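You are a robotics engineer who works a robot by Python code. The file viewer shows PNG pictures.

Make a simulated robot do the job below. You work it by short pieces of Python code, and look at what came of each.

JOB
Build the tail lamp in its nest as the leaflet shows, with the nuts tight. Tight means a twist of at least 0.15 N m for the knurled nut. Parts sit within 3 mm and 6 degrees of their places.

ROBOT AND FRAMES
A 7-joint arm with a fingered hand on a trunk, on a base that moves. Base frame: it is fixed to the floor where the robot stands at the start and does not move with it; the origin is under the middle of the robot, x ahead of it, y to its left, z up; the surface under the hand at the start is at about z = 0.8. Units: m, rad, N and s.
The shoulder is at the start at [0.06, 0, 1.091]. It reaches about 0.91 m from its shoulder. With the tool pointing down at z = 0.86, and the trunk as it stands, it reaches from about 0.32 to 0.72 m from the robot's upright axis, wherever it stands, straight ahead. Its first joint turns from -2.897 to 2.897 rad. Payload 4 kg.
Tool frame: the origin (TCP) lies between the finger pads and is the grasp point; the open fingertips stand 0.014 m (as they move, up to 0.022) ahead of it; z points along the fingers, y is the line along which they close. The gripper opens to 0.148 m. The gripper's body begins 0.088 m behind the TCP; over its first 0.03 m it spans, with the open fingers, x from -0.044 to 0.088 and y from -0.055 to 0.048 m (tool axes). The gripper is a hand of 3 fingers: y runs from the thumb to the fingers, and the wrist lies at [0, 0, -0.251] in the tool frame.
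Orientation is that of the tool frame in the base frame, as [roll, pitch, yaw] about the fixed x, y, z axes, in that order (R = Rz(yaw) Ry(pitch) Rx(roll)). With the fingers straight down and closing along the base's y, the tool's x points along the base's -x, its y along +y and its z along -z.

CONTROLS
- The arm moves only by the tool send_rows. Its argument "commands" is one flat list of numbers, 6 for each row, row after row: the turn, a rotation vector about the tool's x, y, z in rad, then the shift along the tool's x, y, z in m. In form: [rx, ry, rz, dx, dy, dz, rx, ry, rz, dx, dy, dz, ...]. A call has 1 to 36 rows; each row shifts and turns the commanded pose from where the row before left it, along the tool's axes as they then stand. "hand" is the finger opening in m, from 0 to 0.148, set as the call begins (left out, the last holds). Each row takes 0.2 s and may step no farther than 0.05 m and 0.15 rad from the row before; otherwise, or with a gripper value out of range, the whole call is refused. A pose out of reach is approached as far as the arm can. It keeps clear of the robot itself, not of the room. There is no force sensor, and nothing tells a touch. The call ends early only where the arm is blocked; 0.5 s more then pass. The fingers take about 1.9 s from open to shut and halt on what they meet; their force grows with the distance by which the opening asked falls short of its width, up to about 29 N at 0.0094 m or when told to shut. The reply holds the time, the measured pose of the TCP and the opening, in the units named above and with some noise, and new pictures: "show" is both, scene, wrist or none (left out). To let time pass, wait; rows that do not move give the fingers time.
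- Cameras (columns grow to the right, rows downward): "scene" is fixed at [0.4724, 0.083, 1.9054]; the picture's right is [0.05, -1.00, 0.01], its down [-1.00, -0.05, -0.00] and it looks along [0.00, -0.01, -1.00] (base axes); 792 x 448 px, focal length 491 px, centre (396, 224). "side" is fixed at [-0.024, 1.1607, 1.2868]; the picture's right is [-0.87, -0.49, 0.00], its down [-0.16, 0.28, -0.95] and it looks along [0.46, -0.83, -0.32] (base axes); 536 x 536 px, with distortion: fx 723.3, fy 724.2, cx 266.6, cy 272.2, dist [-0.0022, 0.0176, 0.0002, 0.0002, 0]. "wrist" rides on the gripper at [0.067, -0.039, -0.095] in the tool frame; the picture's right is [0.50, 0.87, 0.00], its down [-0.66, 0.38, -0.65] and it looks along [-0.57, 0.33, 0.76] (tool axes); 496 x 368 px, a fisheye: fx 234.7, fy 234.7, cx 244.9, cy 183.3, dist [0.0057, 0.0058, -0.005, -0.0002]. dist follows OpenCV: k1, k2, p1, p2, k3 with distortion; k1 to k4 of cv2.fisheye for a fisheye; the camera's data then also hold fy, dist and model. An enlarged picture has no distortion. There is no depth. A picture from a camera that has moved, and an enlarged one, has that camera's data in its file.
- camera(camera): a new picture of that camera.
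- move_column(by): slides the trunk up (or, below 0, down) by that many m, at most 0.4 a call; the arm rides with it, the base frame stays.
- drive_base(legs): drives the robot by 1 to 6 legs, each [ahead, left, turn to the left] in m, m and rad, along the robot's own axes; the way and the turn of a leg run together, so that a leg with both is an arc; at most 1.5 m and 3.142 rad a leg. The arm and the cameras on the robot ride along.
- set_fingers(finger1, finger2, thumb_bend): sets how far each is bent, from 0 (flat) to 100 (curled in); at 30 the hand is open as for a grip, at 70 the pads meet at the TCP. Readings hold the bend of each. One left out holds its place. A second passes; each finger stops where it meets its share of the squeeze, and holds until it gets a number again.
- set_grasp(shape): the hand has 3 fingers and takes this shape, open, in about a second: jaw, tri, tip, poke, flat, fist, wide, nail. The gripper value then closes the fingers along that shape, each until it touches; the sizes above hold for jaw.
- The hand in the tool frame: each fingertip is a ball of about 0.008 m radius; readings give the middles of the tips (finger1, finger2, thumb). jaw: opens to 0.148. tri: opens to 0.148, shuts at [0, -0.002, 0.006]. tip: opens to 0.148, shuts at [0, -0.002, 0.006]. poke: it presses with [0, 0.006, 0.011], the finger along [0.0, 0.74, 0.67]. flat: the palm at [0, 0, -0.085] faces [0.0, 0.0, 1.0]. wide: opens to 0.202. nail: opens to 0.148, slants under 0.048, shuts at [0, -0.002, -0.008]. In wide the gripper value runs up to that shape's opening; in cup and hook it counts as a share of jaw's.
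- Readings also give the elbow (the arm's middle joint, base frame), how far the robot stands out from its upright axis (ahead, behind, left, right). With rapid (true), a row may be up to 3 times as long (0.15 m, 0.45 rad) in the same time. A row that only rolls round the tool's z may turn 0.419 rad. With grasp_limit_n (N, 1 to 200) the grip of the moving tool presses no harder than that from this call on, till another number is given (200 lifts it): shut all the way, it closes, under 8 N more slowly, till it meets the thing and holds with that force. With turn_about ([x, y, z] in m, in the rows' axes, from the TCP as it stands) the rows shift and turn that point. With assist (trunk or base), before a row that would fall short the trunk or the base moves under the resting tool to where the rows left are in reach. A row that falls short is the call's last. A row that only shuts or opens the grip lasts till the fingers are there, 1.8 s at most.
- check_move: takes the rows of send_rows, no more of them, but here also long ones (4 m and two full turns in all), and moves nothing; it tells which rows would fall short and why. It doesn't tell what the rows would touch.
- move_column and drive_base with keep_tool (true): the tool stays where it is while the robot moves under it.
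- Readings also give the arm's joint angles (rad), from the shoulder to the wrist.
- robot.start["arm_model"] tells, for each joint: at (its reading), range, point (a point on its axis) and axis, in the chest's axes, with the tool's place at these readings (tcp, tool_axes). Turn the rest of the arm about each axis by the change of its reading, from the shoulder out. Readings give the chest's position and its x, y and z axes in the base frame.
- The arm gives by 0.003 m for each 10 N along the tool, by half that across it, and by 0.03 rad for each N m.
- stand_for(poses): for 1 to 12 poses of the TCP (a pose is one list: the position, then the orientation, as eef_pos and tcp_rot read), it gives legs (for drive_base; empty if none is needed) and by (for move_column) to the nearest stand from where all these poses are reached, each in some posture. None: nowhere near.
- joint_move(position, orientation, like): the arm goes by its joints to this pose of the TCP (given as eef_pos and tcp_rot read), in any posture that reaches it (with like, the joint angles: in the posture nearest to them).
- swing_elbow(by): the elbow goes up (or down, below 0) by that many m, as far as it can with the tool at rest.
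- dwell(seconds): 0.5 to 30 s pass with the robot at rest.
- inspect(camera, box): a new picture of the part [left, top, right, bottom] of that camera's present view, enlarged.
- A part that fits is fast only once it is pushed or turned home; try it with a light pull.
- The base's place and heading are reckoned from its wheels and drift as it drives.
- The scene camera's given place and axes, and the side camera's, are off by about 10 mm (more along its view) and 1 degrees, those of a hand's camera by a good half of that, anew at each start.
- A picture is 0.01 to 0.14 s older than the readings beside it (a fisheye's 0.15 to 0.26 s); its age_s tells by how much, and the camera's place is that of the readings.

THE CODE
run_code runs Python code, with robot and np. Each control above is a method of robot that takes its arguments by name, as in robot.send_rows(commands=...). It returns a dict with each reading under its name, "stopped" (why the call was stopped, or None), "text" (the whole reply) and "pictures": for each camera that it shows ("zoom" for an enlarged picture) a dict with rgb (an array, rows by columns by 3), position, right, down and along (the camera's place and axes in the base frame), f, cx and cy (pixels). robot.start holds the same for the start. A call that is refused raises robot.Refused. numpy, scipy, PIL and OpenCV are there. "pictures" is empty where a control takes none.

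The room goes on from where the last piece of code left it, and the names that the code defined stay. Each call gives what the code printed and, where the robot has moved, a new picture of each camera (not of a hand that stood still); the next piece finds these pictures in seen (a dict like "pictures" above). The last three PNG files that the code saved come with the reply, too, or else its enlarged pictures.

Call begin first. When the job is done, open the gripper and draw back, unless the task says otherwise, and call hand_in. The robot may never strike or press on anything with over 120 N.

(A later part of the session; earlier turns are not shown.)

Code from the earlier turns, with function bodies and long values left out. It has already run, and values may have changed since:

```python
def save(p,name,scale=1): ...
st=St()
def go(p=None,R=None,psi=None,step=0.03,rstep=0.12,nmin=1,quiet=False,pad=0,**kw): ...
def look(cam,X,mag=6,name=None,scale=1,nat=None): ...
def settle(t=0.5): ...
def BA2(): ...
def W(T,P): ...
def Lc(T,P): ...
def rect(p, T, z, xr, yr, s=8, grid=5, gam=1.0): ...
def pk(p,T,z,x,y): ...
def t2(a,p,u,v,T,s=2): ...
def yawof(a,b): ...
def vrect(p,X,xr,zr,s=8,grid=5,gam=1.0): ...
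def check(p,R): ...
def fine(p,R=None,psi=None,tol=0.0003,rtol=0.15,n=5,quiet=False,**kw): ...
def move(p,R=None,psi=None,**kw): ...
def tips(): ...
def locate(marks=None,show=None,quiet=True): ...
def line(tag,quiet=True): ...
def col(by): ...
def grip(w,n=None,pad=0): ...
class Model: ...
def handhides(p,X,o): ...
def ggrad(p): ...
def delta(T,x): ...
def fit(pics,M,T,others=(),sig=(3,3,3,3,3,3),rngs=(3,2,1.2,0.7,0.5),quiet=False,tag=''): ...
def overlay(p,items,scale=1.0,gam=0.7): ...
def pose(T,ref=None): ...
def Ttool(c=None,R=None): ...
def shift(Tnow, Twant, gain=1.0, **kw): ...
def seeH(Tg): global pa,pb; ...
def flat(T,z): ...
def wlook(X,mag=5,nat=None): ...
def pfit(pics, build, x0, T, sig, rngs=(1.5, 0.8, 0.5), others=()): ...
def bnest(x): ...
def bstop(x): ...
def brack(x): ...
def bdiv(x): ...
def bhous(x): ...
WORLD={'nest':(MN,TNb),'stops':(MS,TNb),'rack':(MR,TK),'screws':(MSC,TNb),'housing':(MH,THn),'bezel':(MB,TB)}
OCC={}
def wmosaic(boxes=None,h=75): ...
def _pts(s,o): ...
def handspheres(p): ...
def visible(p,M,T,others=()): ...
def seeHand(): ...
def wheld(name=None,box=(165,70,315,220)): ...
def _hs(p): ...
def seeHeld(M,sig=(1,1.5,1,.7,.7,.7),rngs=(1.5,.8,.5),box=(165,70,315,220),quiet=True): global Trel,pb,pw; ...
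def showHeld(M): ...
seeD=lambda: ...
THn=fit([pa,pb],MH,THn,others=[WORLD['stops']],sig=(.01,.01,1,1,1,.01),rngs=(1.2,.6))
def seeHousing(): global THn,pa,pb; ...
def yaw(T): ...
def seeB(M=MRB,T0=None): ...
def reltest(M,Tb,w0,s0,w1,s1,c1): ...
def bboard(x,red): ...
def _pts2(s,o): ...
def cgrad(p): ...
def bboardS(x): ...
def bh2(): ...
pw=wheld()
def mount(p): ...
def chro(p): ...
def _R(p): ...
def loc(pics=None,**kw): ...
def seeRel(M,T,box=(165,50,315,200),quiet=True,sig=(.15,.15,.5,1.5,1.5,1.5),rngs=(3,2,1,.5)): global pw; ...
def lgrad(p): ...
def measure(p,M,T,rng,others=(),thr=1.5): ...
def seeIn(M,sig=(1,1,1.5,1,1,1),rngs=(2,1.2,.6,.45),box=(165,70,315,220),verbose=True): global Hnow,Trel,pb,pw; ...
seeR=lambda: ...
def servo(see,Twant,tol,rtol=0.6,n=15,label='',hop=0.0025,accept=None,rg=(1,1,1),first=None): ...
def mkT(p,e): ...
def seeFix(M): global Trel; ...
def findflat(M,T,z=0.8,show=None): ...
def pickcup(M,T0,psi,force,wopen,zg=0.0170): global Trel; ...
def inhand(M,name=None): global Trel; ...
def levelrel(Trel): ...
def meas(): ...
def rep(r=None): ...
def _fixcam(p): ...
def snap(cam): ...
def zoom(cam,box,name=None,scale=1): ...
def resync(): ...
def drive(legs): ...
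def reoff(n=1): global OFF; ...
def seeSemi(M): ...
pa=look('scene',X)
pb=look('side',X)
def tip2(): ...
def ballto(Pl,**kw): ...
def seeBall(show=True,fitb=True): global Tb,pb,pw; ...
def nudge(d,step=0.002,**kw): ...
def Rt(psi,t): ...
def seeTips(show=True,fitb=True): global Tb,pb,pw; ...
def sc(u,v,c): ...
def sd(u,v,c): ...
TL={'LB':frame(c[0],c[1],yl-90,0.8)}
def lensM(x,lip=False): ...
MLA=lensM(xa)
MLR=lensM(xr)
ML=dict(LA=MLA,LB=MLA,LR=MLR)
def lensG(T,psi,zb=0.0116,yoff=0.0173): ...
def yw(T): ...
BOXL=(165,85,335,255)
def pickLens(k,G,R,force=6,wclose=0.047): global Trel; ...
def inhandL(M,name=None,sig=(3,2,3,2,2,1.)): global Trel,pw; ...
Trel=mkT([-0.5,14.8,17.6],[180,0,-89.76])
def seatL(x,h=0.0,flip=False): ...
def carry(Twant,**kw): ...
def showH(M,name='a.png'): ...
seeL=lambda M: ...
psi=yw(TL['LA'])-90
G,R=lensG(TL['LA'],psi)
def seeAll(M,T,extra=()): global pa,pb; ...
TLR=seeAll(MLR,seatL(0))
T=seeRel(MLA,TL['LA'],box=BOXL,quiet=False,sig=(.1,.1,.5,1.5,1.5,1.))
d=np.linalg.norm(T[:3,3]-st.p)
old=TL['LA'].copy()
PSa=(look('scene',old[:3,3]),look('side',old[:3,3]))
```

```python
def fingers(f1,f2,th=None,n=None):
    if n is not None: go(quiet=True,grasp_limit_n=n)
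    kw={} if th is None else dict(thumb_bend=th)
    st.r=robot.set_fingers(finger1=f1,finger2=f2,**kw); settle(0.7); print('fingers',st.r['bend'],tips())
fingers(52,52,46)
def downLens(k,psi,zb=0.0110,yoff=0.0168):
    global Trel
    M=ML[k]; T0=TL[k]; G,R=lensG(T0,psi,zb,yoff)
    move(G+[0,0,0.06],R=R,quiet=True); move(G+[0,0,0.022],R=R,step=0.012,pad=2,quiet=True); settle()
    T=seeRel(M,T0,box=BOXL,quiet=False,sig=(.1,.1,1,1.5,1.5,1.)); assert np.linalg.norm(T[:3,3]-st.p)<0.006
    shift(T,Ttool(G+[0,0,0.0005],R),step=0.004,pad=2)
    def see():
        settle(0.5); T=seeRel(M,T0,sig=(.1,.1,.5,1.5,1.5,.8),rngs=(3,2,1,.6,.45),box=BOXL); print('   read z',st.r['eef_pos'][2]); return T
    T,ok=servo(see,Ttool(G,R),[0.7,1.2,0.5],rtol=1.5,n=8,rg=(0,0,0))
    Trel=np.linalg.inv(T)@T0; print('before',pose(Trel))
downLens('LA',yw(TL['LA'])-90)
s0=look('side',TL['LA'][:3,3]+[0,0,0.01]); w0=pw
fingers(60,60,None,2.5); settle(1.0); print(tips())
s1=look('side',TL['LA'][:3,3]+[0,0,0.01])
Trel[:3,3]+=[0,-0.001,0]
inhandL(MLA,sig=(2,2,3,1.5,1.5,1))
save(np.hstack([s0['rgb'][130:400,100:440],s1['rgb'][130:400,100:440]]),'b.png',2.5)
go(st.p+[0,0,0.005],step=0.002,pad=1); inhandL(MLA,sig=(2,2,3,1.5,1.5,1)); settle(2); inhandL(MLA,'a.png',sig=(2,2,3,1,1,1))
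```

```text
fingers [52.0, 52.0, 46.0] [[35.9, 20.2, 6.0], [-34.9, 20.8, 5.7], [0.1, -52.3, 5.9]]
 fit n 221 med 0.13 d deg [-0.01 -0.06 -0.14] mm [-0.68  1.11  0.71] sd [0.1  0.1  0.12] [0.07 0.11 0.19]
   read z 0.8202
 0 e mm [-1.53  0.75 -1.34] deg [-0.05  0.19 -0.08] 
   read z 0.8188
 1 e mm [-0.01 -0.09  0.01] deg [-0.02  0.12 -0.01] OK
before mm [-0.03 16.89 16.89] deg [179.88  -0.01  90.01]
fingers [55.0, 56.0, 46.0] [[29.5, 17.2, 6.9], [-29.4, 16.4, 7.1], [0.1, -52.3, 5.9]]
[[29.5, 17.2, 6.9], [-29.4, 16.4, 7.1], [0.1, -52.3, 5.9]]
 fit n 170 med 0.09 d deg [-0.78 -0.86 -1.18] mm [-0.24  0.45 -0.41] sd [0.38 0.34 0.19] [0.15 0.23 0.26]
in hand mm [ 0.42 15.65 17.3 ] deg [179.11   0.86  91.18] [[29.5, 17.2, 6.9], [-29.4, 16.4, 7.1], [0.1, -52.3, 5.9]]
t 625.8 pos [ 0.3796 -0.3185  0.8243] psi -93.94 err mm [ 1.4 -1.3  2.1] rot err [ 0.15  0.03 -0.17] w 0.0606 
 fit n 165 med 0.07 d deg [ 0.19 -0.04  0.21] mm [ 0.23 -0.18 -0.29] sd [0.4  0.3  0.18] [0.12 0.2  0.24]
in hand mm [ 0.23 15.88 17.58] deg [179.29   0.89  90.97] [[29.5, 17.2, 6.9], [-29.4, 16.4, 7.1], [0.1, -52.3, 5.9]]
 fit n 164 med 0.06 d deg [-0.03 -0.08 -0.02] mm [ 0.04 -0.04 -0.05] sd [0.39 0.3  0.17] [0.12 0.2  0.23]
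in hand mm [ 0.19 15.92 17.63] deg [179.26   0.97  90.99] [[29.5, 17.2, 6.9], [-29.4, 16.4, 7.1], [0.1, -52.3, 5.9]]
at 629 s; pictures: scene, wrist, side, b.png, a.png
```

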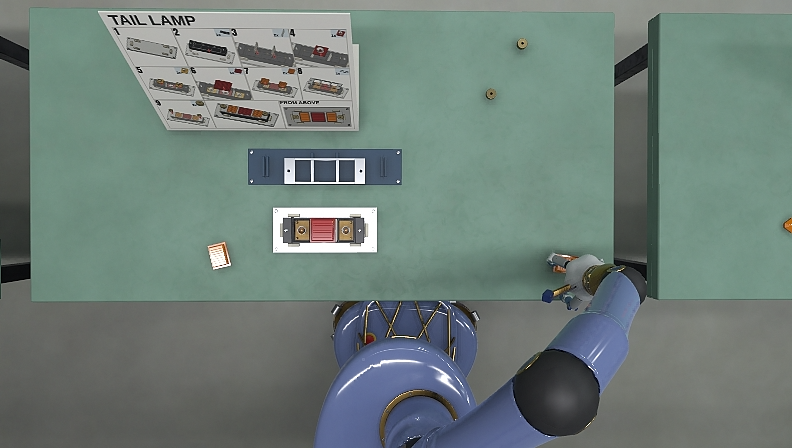

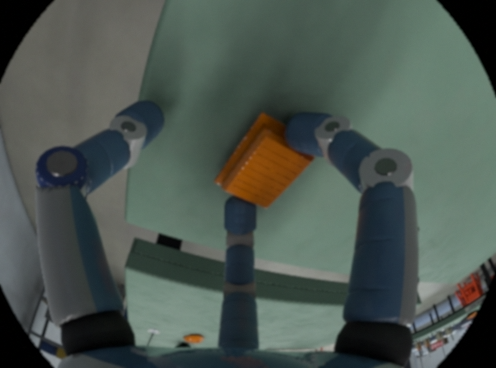

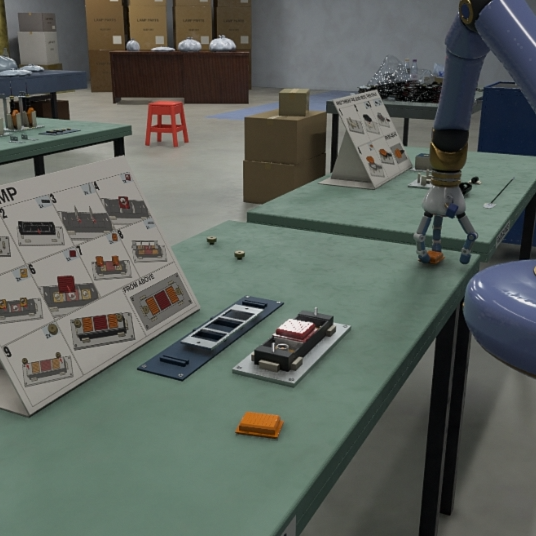

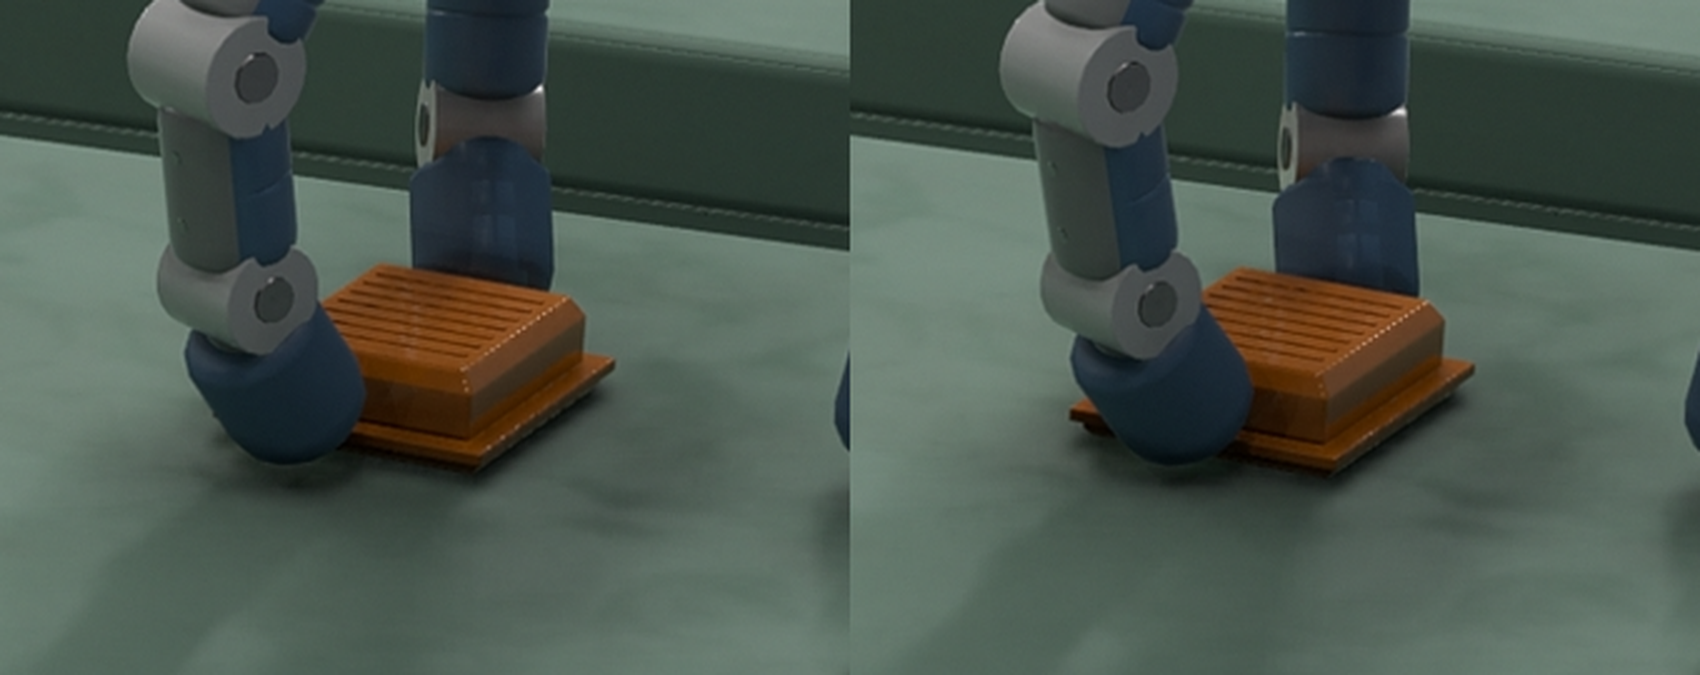

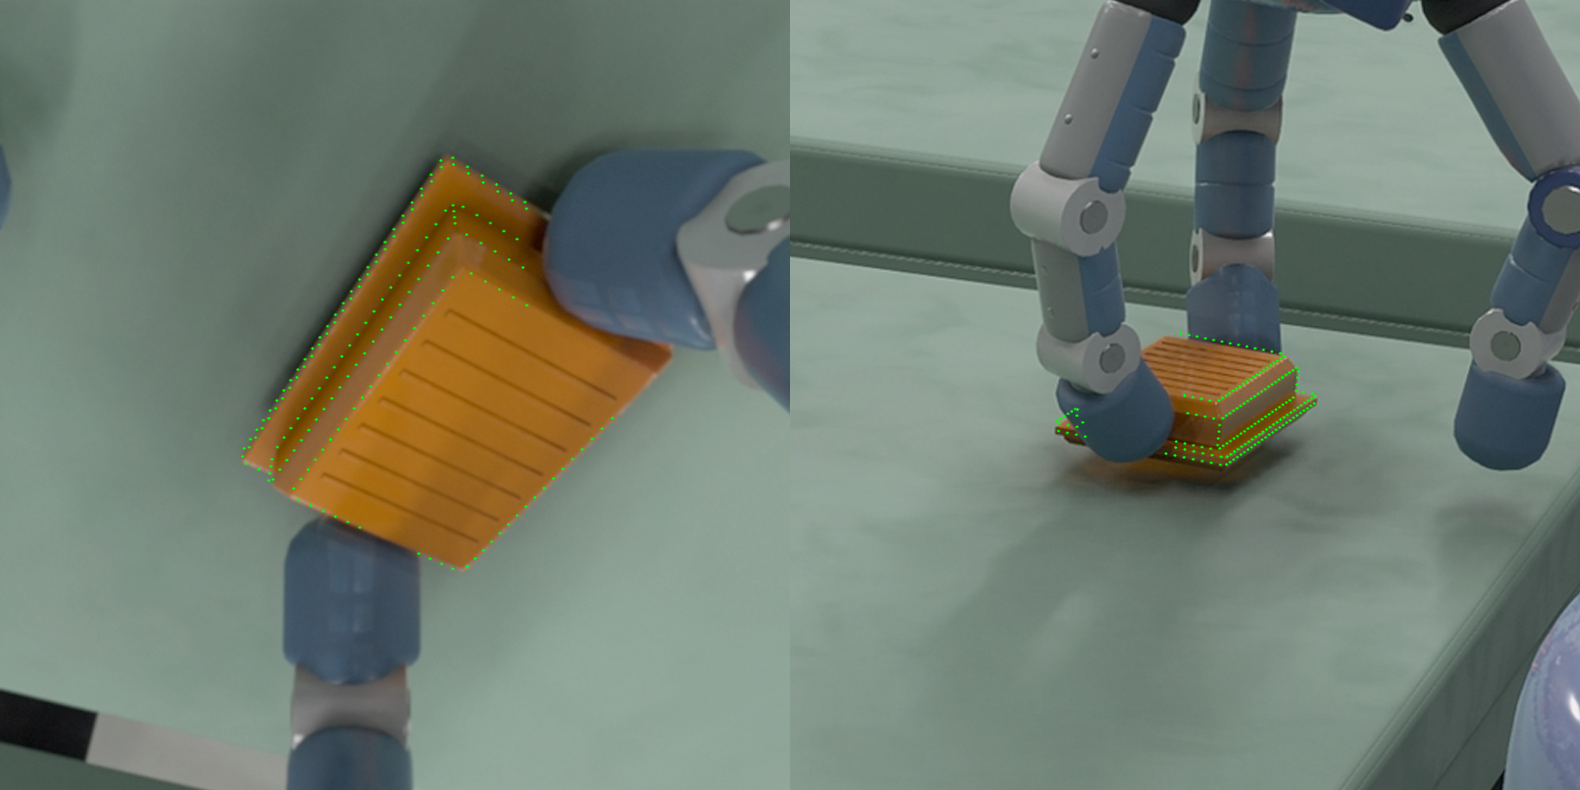

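```python
go(st.p+[0,0,0.012],step=0.004,quiet=True)
move(np.array([0.45,0.0,0.838]),psi=2.86,step=0.02,rstep=0.09,quiet=True); inhandL(MLA,sig=(2,2,3,1,1,1))
go(st.p+[0,0,0.04],step=0.01,quiet=True)
carry(seatL(0.0481,0.032,True),step=0.02,quiet=True)
carry(seatL(0.0485,0.012,True),step=0.006,pad=2)
T=seeIn(MLA,sig=(1.5,1.5,1.5,1,1,1),box=BOXL); print(pose(np.linalg.inv(seatL(0.0481,0,True))@T)); showH(MLA)
```

```text
fit n 145 med 0.10 d deg [ 0.25 -0.54  0.17] mm [0.18 0.21 0.2 ] sd [0.37 0.38 0.17] [0.13 0.2  0.24]
in hand mm [ 0.4  16.1  17.43] deg [179.5    1.51  90.81] [[29.5, 17.2, 6.9], [-29.4, 16.4, 7.1], [0.1, -52.3, 5.9]]
t 638.9 pos [0.4487 0.1551 0.859 ] psi 3.71 err mm [-0.9 -2.   1.9] rot err [0.2  0.01 0.02] w 0.0606 
      housing [-0.11  0.07] rel mm [ 0.42 16.38 18.12] deg [179.8    1.79  90.18] tips [[29.5, 17.2, 6.9], [-29.4, 16.4, 7.1], [0.1, -52.3, 5.9]]
mm [-2.37 -0.81 12.04] deg [ 0.29 -0.52  0.59]
at 639 s; pictures: scene, wrist, side, a.png
```

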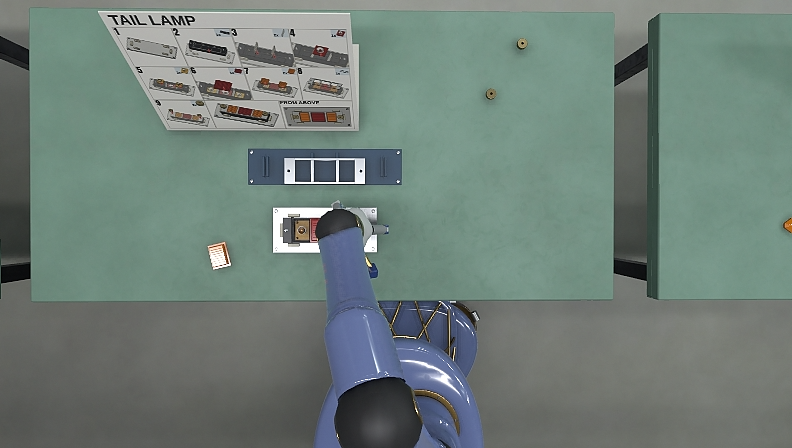

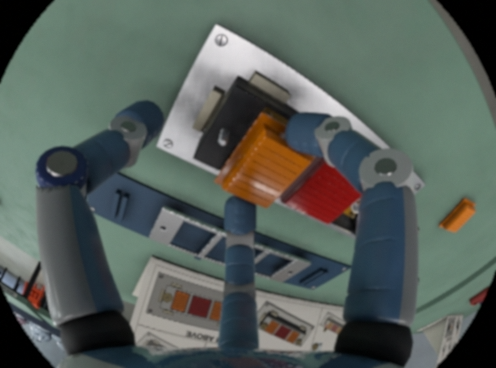

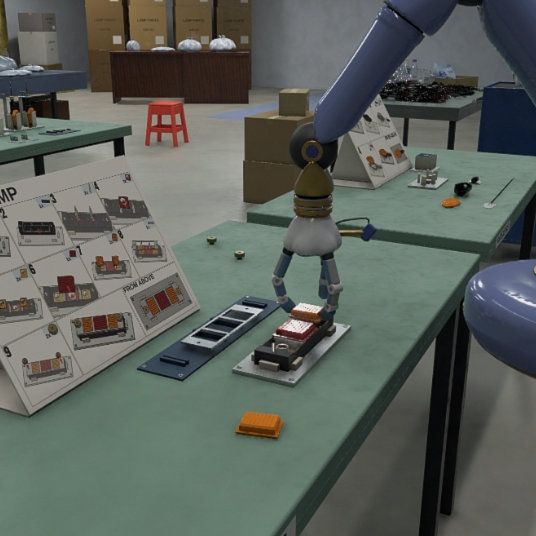

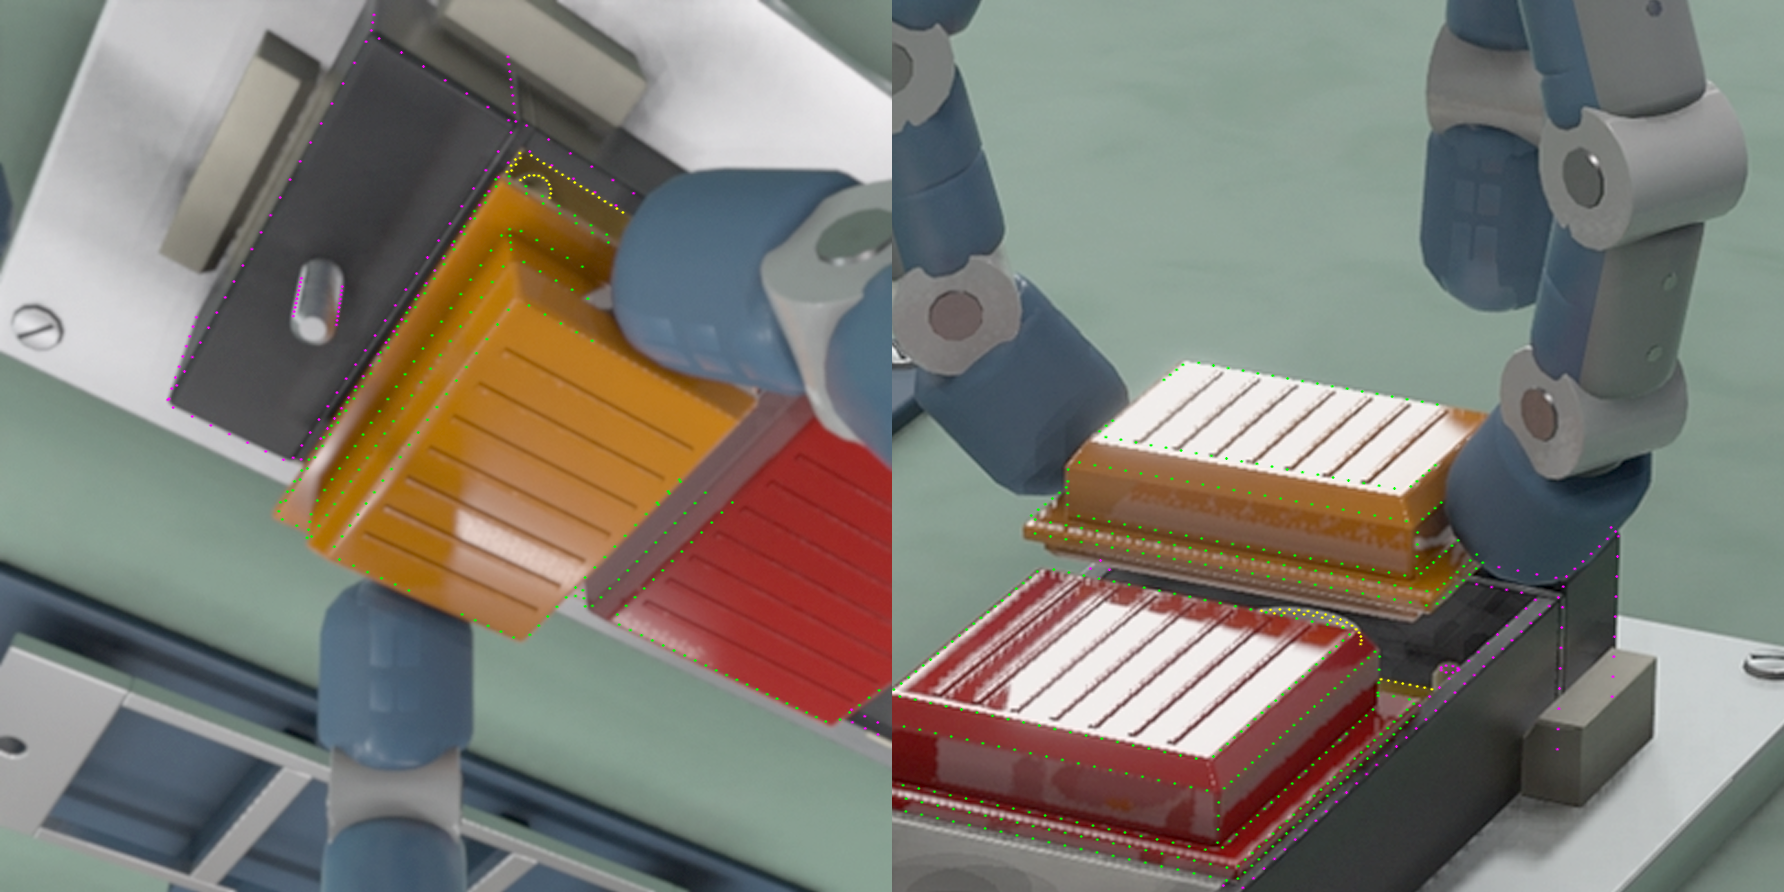

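```python
SR=lambda h: seatL(0.0480,h,True)
shift(T,SR(0.0044),step=0.002,pad=2)
acc=lambda e,er: abs(e[0])<0.4 and abs(e[1])<0.4 and abs(e[2])<1 and abs(er[2])<0.5 and abs(er[:2]).max()<1.2
T,ok=servo(lambda: seeL(MLA),SR(0.004),[0.35,0.35,0.9],n=8,accept=acc)
if ok:
    h=(np.linalg.inv(SR(0))@T)[2,3]*1000
    nudge((0,0,-h-0.1),step=0.001)
    T=seeL(MLA); print(pose(np.linalg.inv(SR(0))@T))
showH(MLA)
```

```text
housing [-0.05  0.09] rel mm [ 0.25 16.23 18.57] deg [-179.91    0.55   90.67] tips [[29.5, 17.2, 6.9], [-29.4, 16.4, 7.1], [0.1, -52.3, 5.9]]
 0 e mm [ 0.49  1.78 -1.02] deg [ 0.55  1.29 -0.41] 
      housing [-0.06  0.09] rel mm [ 0.25 16.16 18.69] deg [179.82   0.23  90.31] tips [[29.5, 17.2, 6.9], [-29.4, 16.4, 7.1], [0.1, -52.3, 5.9]]
 1 e mm [ 0.1  -0.27  0.1 ] deg [-0.15  1.13 -0.07] OK
      housing [-0.06  0.47] rel mm [ 0.31 16.35 18.6 ] deg [179.97   1.12  90.24] tips [[30.9, 17.2, 7.2], [-29.4, 16.4, 7.1], [0.1, -52.3, 5.9]]
mm [-0.2  -0.47  0.4 ] deg [-0.    0.22 -0.21]
at 645 s; pictures: scene, wrist, side, a.png
```

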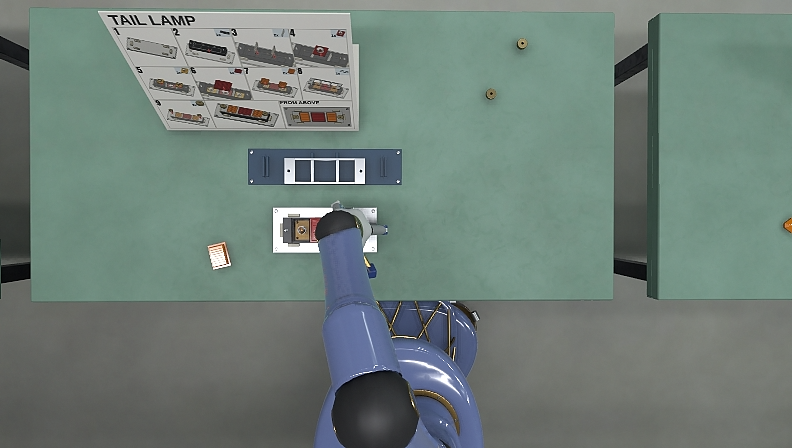

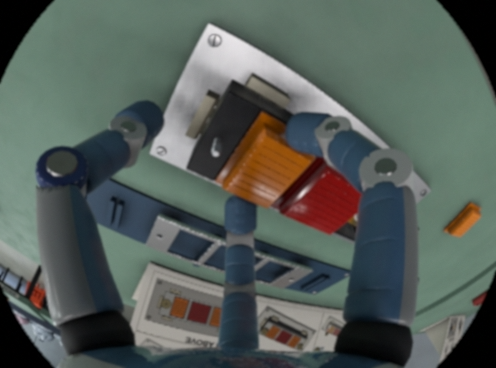

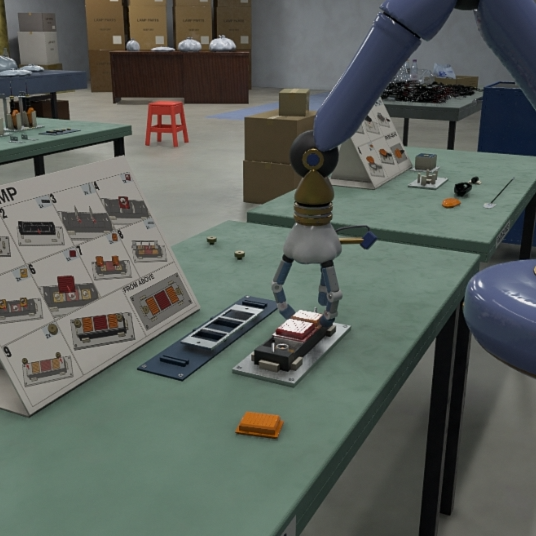

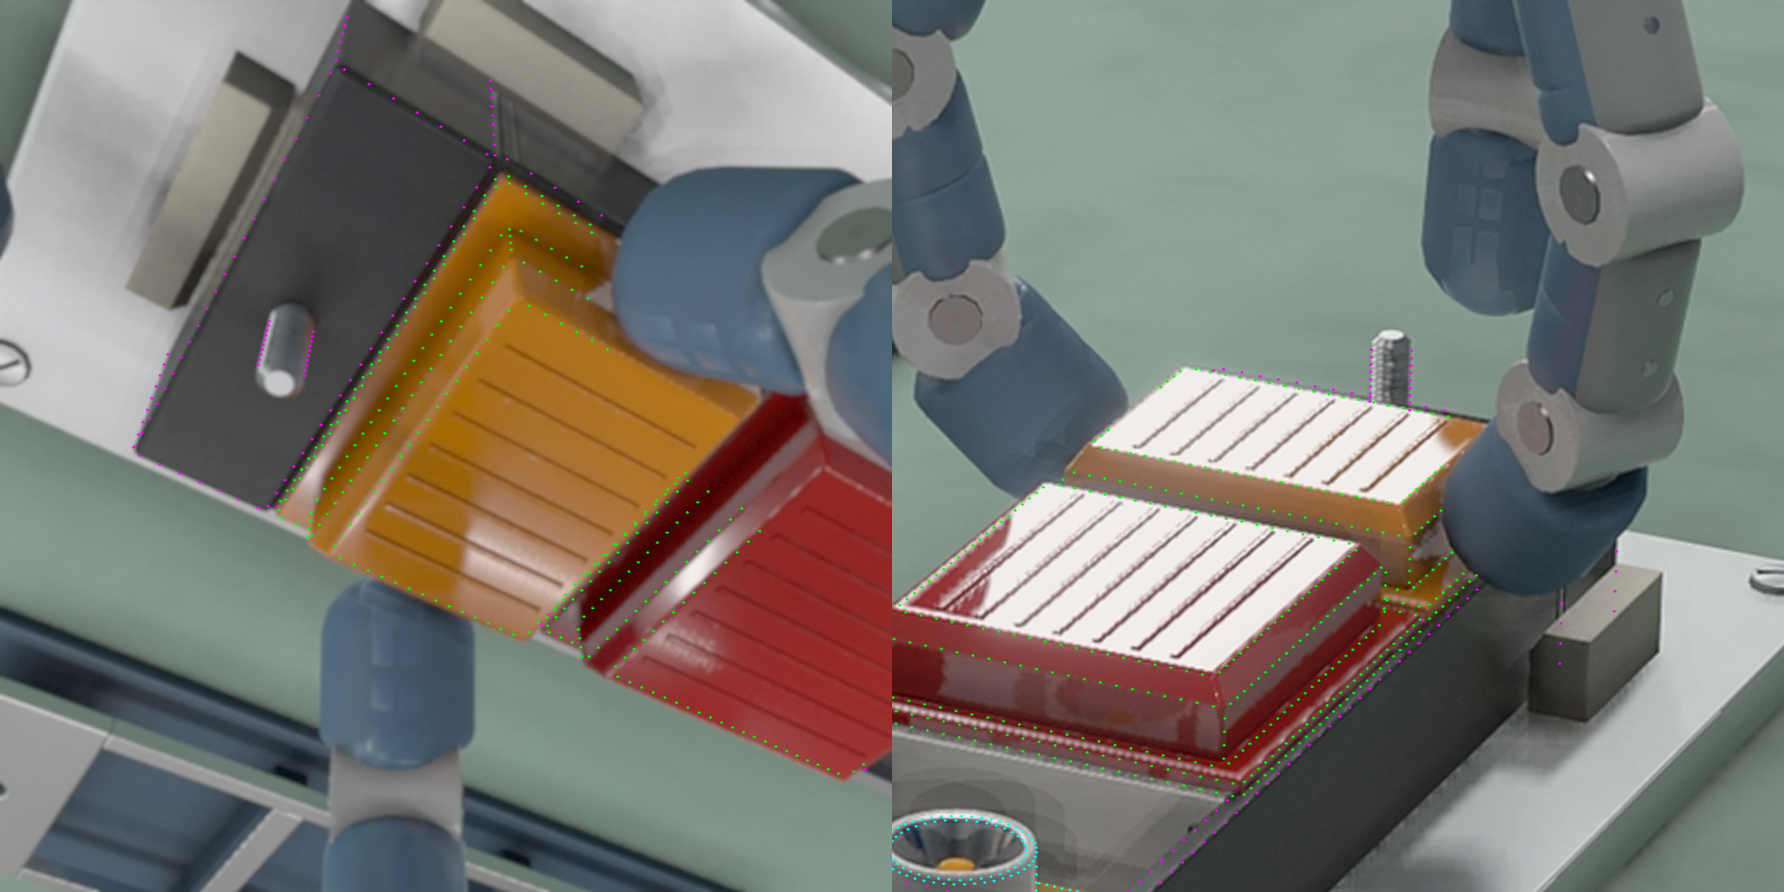

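```python
fingers(52,52); settle(1.0); print(tips())
assert abs(st.r['fingertips'][0][0])>0.033 and abs(st.r['fingertips'][1][0])>0.033
go(st.p+[0,0,0.03],step=0.006,pad=1,quiet=True)
go(st.p+[0,0,0.03],quiet=True,grasp_limit_n=20)
psi=yw(TL['LB'])-90; G,R=lensG(TL['LB'],psi)
move(np.array([0.42,0.33,0.91]),psi=-80,quiet=True); move(G+[0,0,0.07],R=R,quiet=True); settle()
TLA=seeAll(MLA,SR(0),[OCC['redlens']]); TLR=seeAll(MLR,TLR,[(MLA,TLA)])
OCC['redlens']=(MLR,TLR); OCC['lensR']=(MLA,TLA); OCC.pop('amberR',None)
save(rect(pa,THn,0.024,(-100,100),(-40,40),7,gam=0.9,grid=0),'b.png')
fingers(52,52,46)
downLens('LB',psi)
fingers(60,60,None,2.5); settle(1.0); print(tips())
Trel[:3,3]+=[0,-0.001,0.0004]
go(st.p+[0,0,0.005],step=0.002,pad=1); inhandL(MLA,sig=(2,2,3,1.5,1.5,1)); settle(1); inhandL(MLA,'a.png',sig=(2,2,3,1,1,1))
```

```text
fingers [52.0, 53.0, 46.0] [[36.3, 19.4, 6.8], [-34.6, 20.6, 7.0], [0.1, -52.3, 5.9]]
[[35.1, 20.6, 7.0], [-34.6, 20.2, 6.1], [0.1, -52.3, 5.9]]
housing mm [-0.3  -0.04  0.  ] deg [-0.    0.    0.15]
 fit n 403 med 0.15 d deg [ 0.02  0.16 -0.15] mm [-0.07 -0.95  0.3 ] sd [0.19 0.16 0.1 ] [0.04 0.05 0.06]
part mm [47.97  0.56 19.6 ] deg [  0.02   0.16 179.75]
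housing mm [-0.29  0.13  0.  ] deg [-0.    0.    0.26]
 fit n 459 med 0.13 d deg [ 0.17 -0.05  0.03] mm [ 0.04  0.43 -0.03] sd [0.18 0.18 0.08] [0.05 0.04 0.05]
part mm [-0.93  0.48 19.64] deg [ 0.53 -0.32 -0.2 ]
fingers [52.0, 52.0, 46.0] [[36.1, 21.0, 6.4], [-35.5, 20.3, 6.4], [0.1, -52.3, 5.9]]
 fit n 202 med 0.17 d deg [-0.03 -0.02 -0.03] mm [-0.94  0.75  1.87] sd [0.1  0.1  0.14] [0.09 0.11 0.23]
   read z 0.8189
 0 e mm [ 0.48  0.41 -0.92] deg [-0.04  0.2  -0.22] 
   read z 0.8191
 1 e mm [-0.63 -0.29 -0.07] deg [-0.19  0.22 -0.1 ] OK
before mm [ 0.53 17.03 17.03] deg [179.78  -0.19  90.1 ]
fingers [56.0, 56.0, 46.0] [[28.3, 17.3, 7.5], [-30.1, 15.8, 6.8], [0.1, -52.3, 5.9]]
[[30.9, 16.8, 7.1], [-30.0, 17.4, 6.5], [0.1, -52.3, 5.9]]
t 668.6 pos [0.3716 0.4677 0.824 ] psi -163.44 err mm [-1.4 -1.1  1. ] rot err [-0.16 -0.02  0.21] w 0.0604 
 fit n 149 med 0.12 d deg [-0.39 -1.1  -0.53] mm [ 0.66 -0.56 -0.35] sd [0.41 0.34 0.2 ] [0.14 0.21 0.25]
in hand mm [-0.04 16.69 17.77] deg [179.39   0.92  90.63] [[30.9, 16.8, 7.1], [-30.0, 17.4, 6.5], [0.1, -52.3, 5.9]]
 fit n 149 med 0.11 d deg [-0.33 -0.12 -0.14] mm [ 0.05  0.02 -0.05] sd [0.35 0.33 0.18] [0.14 0.21 0.25]
in hand mm [-0.02 16.74 17.83] deg [179.07   1.04  90.77] [[30.9, 16.8, 7.1], [-30.0, 17.4, 6.5], [0.1, -52.3, 5.9]]
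at 671 s; pictures: scene, wrist, side, b.png, a.png
```

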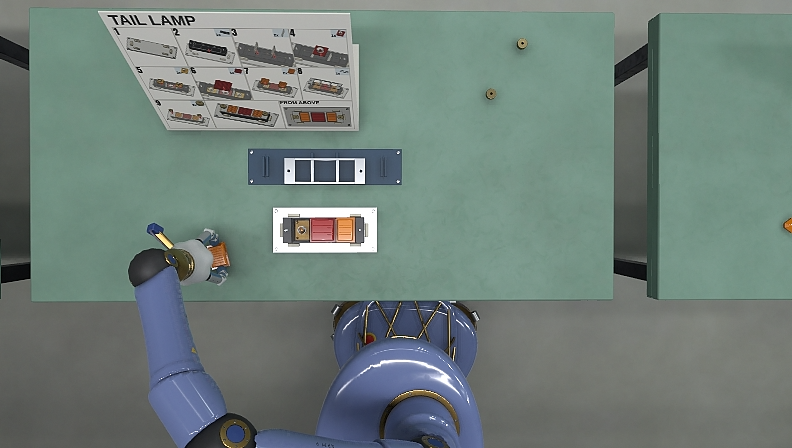

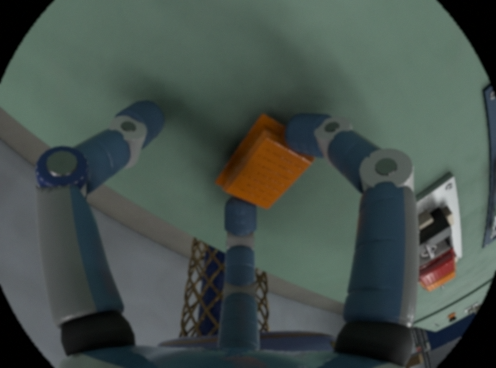

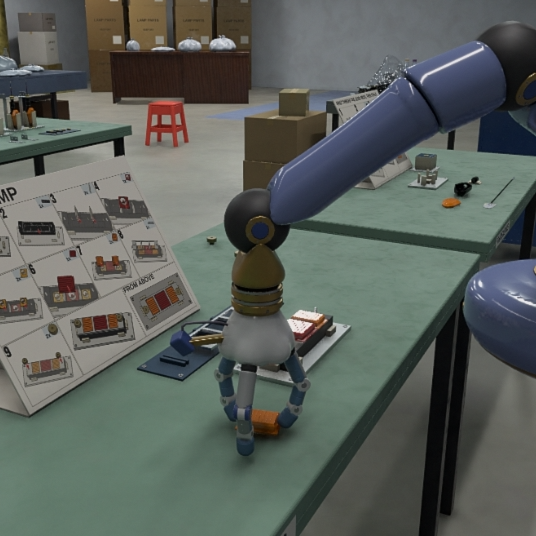

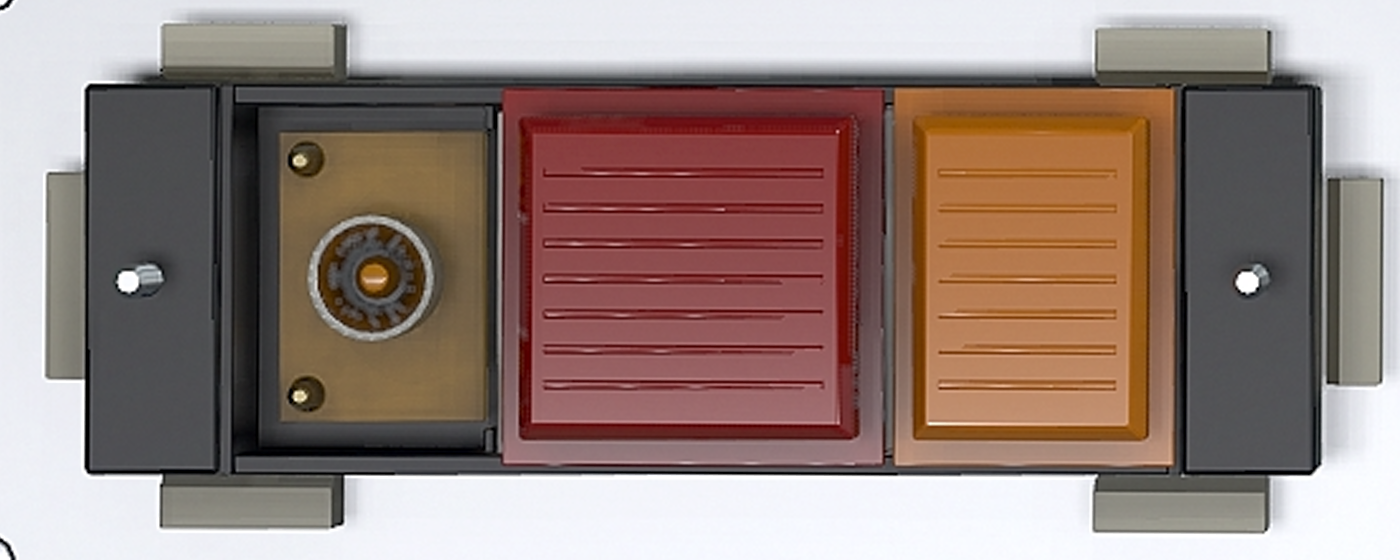

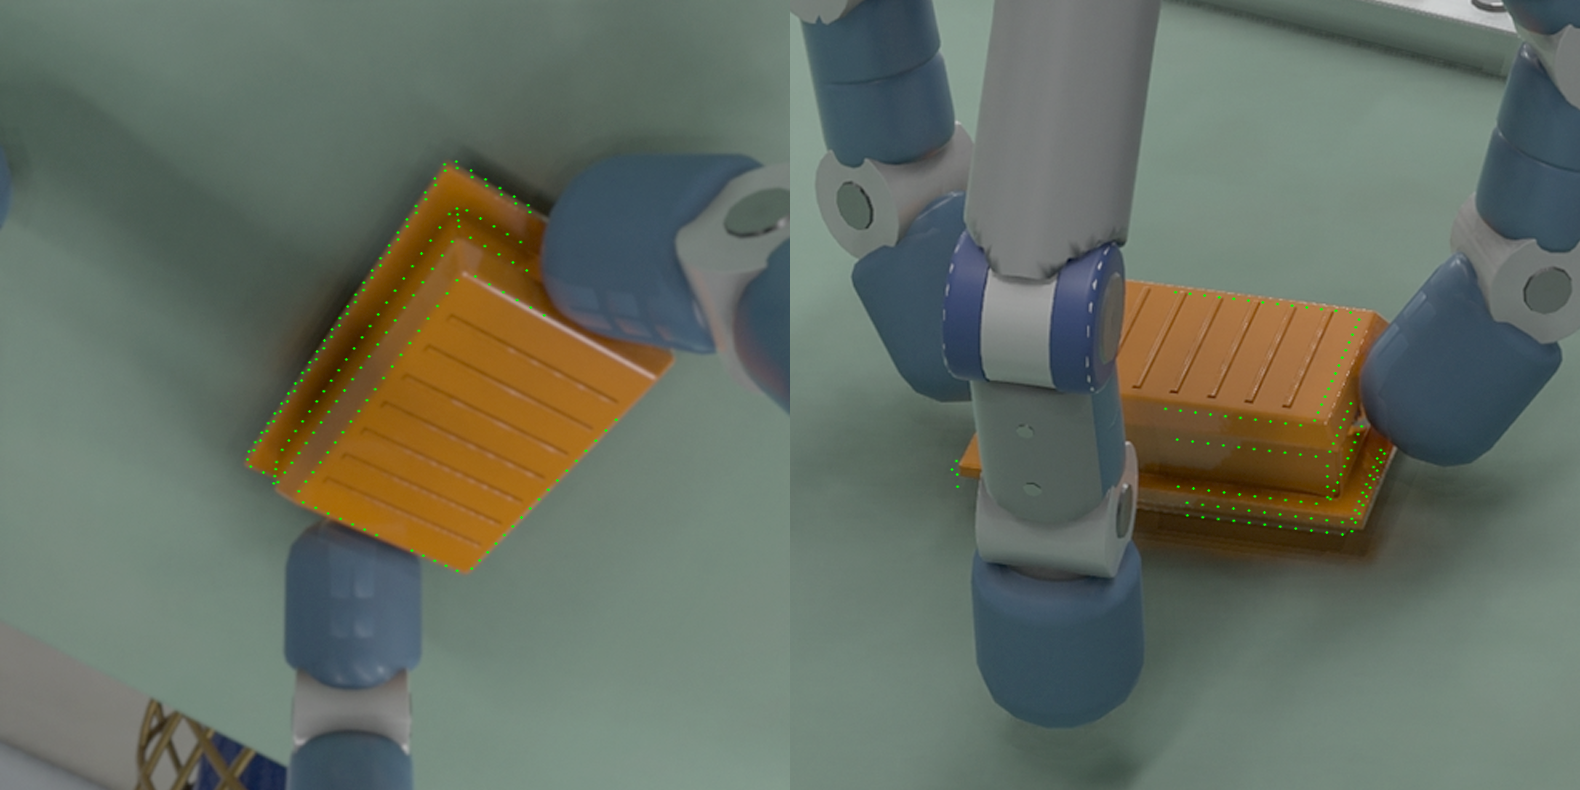

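```python
go(st.p+[0,0,0.05],step=0.01,quiet=True)
SL=lambda h: seatL(-0.0484,h,False)
carry(SL(0.032),step=0.02,quiet=True)
carry(SL(0.012),step=0.006,pad=2)
T=seeIn(MLA,sig=(1.5,1.5,1.5,1,1,1),box=BOXL); print(pose(np.linalg.inv(SL(0))@T)); showH(MLA,'b.png')
shift(T,SL(0.0050),step=0.002,pad=2)
T,ok=servo(lambda: seeL(MLA),SL(0.0044),[0.35,0.35,0.9],n=8,accept=acc)
showH(MLA)
```

```text
t 675.7 pos [0.4427 0.2838 0.8588] psi -175.92 err mm [ 0.6 -1.9  1.4] rot err [-0.26  0.07  0.21] w 0.0604 
      housing [-0.05  0.02] rel mm [-0.11 16.49 17.81] deg [179.73   0.38  90.34] tips [[29.8, 16.6, 5.9], [-30.0, 17.4, 6.5], [0.1, -52.3, 5.9]]
mm [ 0.71  0.89 12.69] deg [0.81 0.47 0.54]
      housing [-0.09  0.  ] rel mm [-0.58 16.58 18.4 ] deg [-179.96    0.2    90.14] tips [[29.8, 16.6, 5.9], [-30.0, 17.4, 6.5], [0.1, -52.3, 5.9]]
 0 e mm [ 0.09 -0.57  0.32] deg [-0.19  0.58  0.28] 
      housing [-0.09  0.2 ] rel mm [-0.46 16.71 18.24] deg [179.84   0.44  90.43] tips [[29.8, 16.6, 5.9], [-30.0, 17.4, 6.5], [0.1, -52.3, 5.9]]
 1 e mm [-0.09 -0.34 -0.44] deg [-0.26 -0.1  -0.04] OK
at 680 s; pictures: scene, wrist, side, b.png, a.png
```

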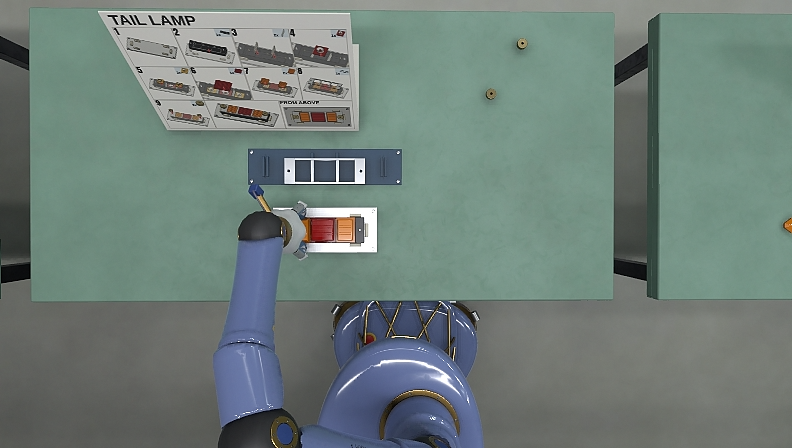

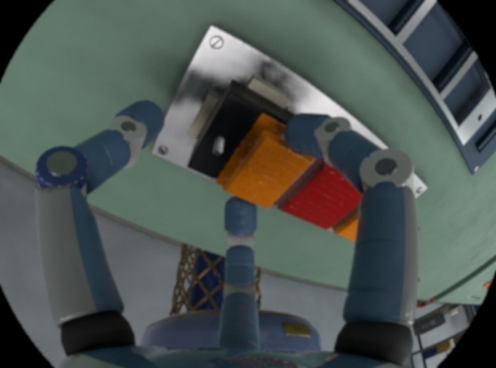

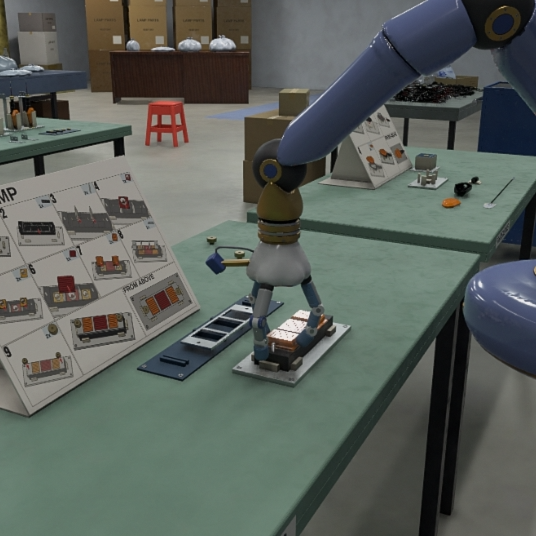

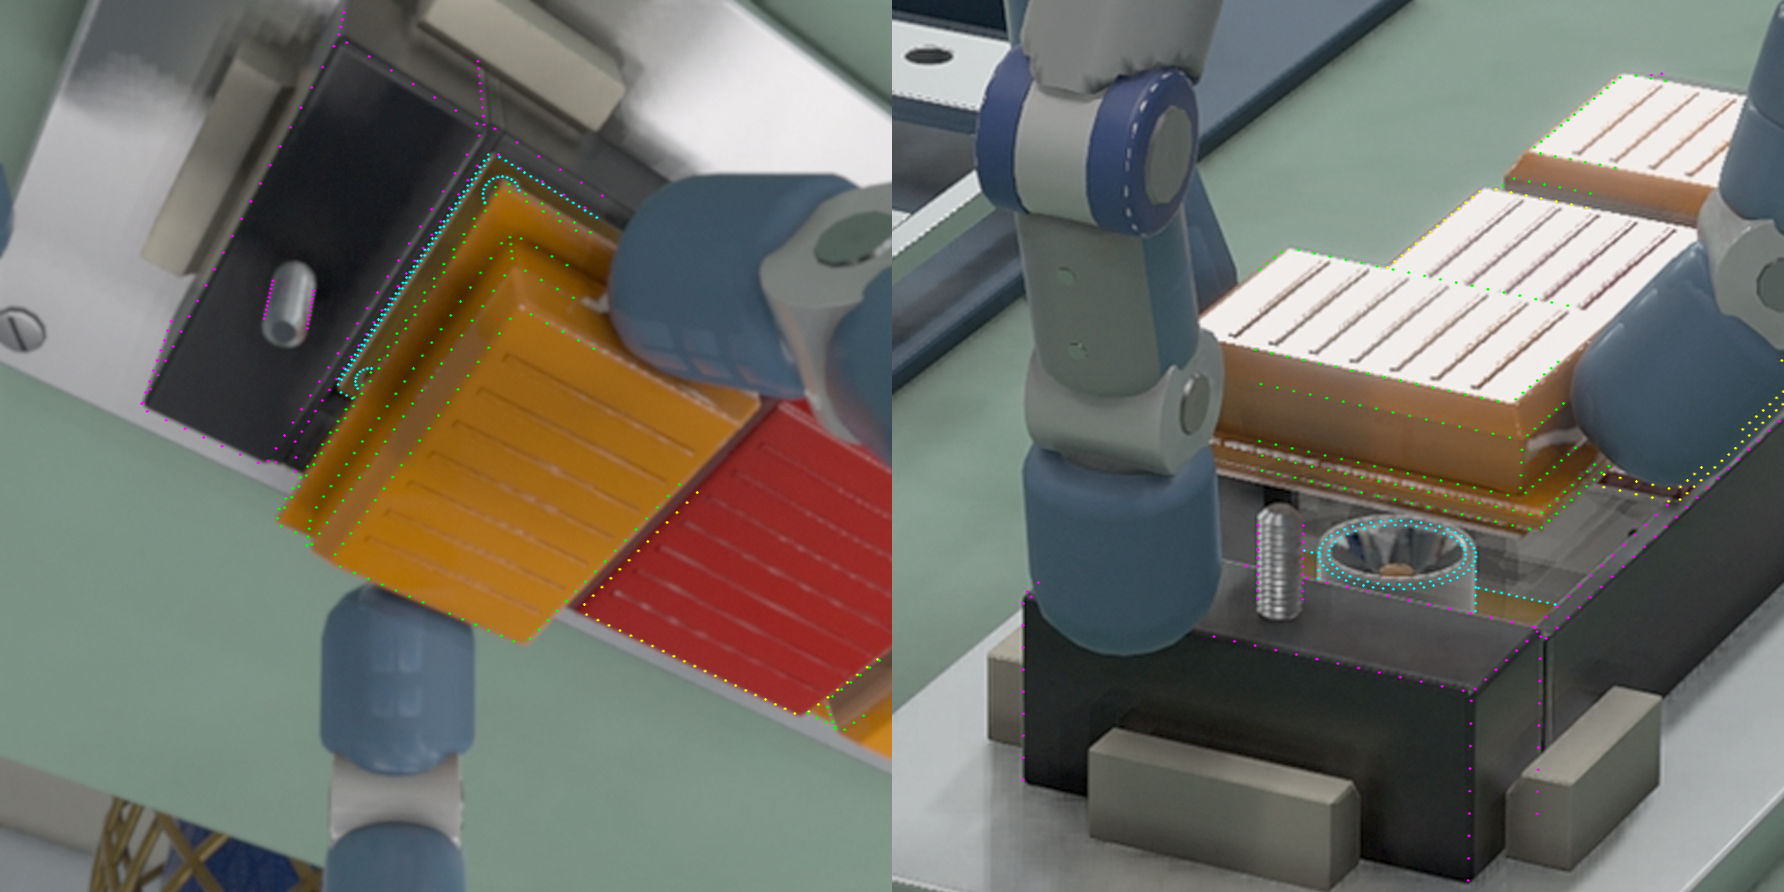

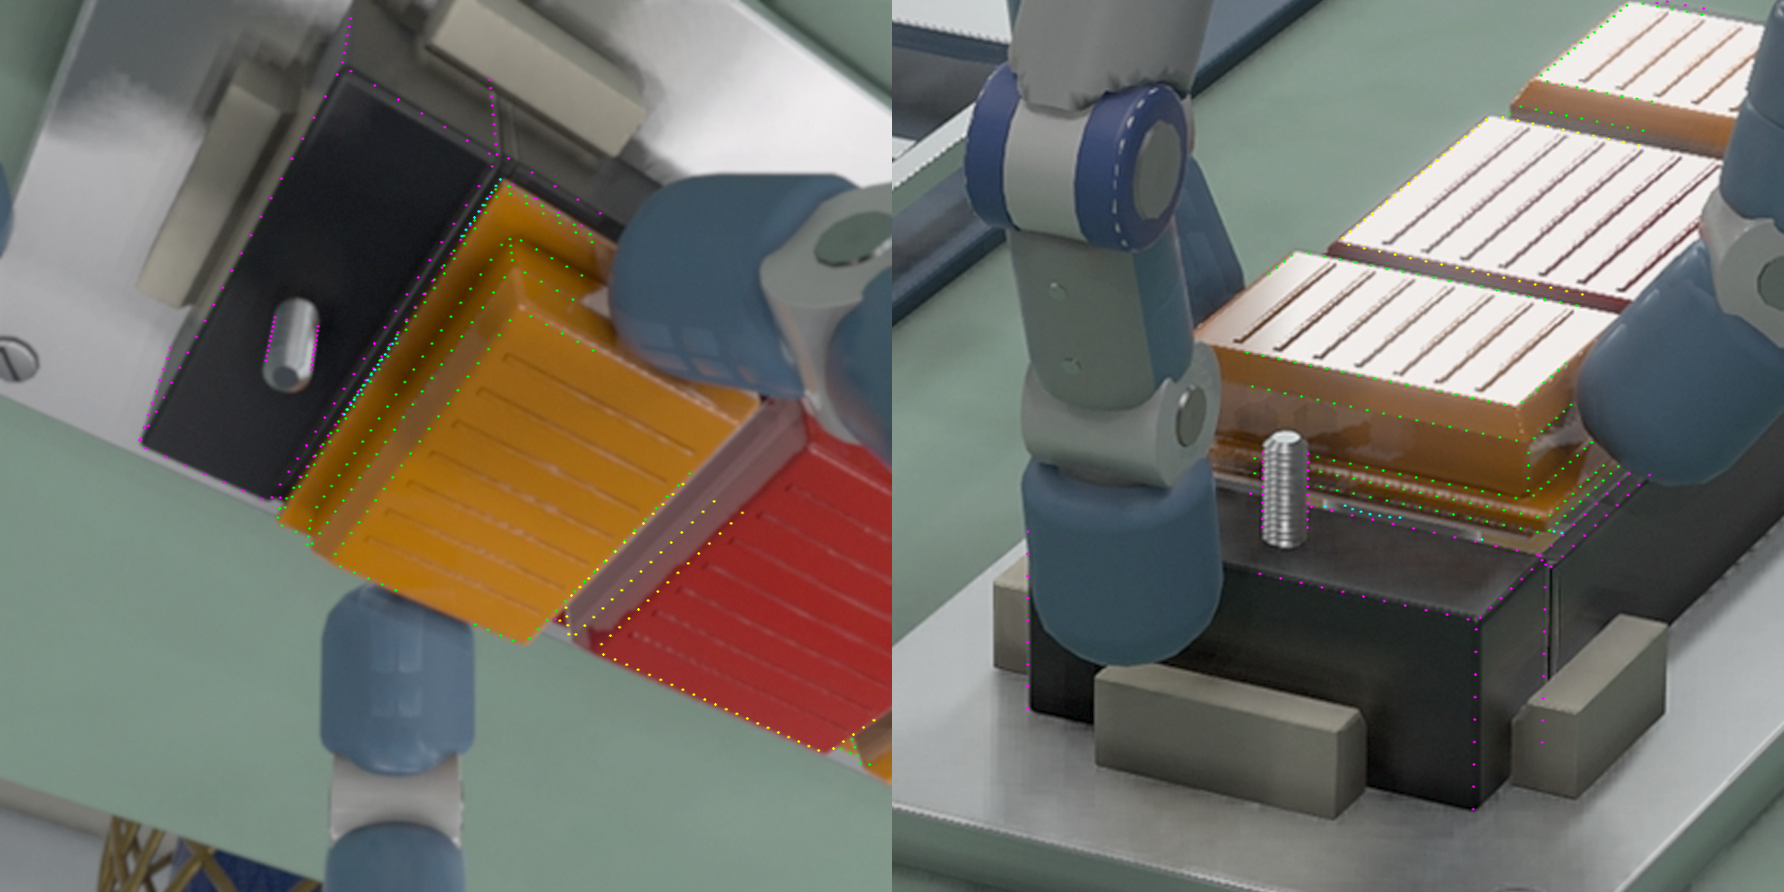

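```python
nudge((0,0.3,-4.0),step=0.001)
T=seeL(MLA); print(pose(np.linalg.inv(SL(0))@T)); showH(MLA)
```

```text
housing [-0.1   0.14] rel mm [-0.56 16.66 18.45] deg [179.96   0.35  90.49] tips [[29.8, 16.6, 5.9], [-30.0, 17.4, 6.5], [0.1, -52.3, 5.9]]
mm [-0.02 -0.21  0.87] deg [-0.29 -0.06 -0.11]
at 682 s; pictures: scene, wrist, side, a.png
```

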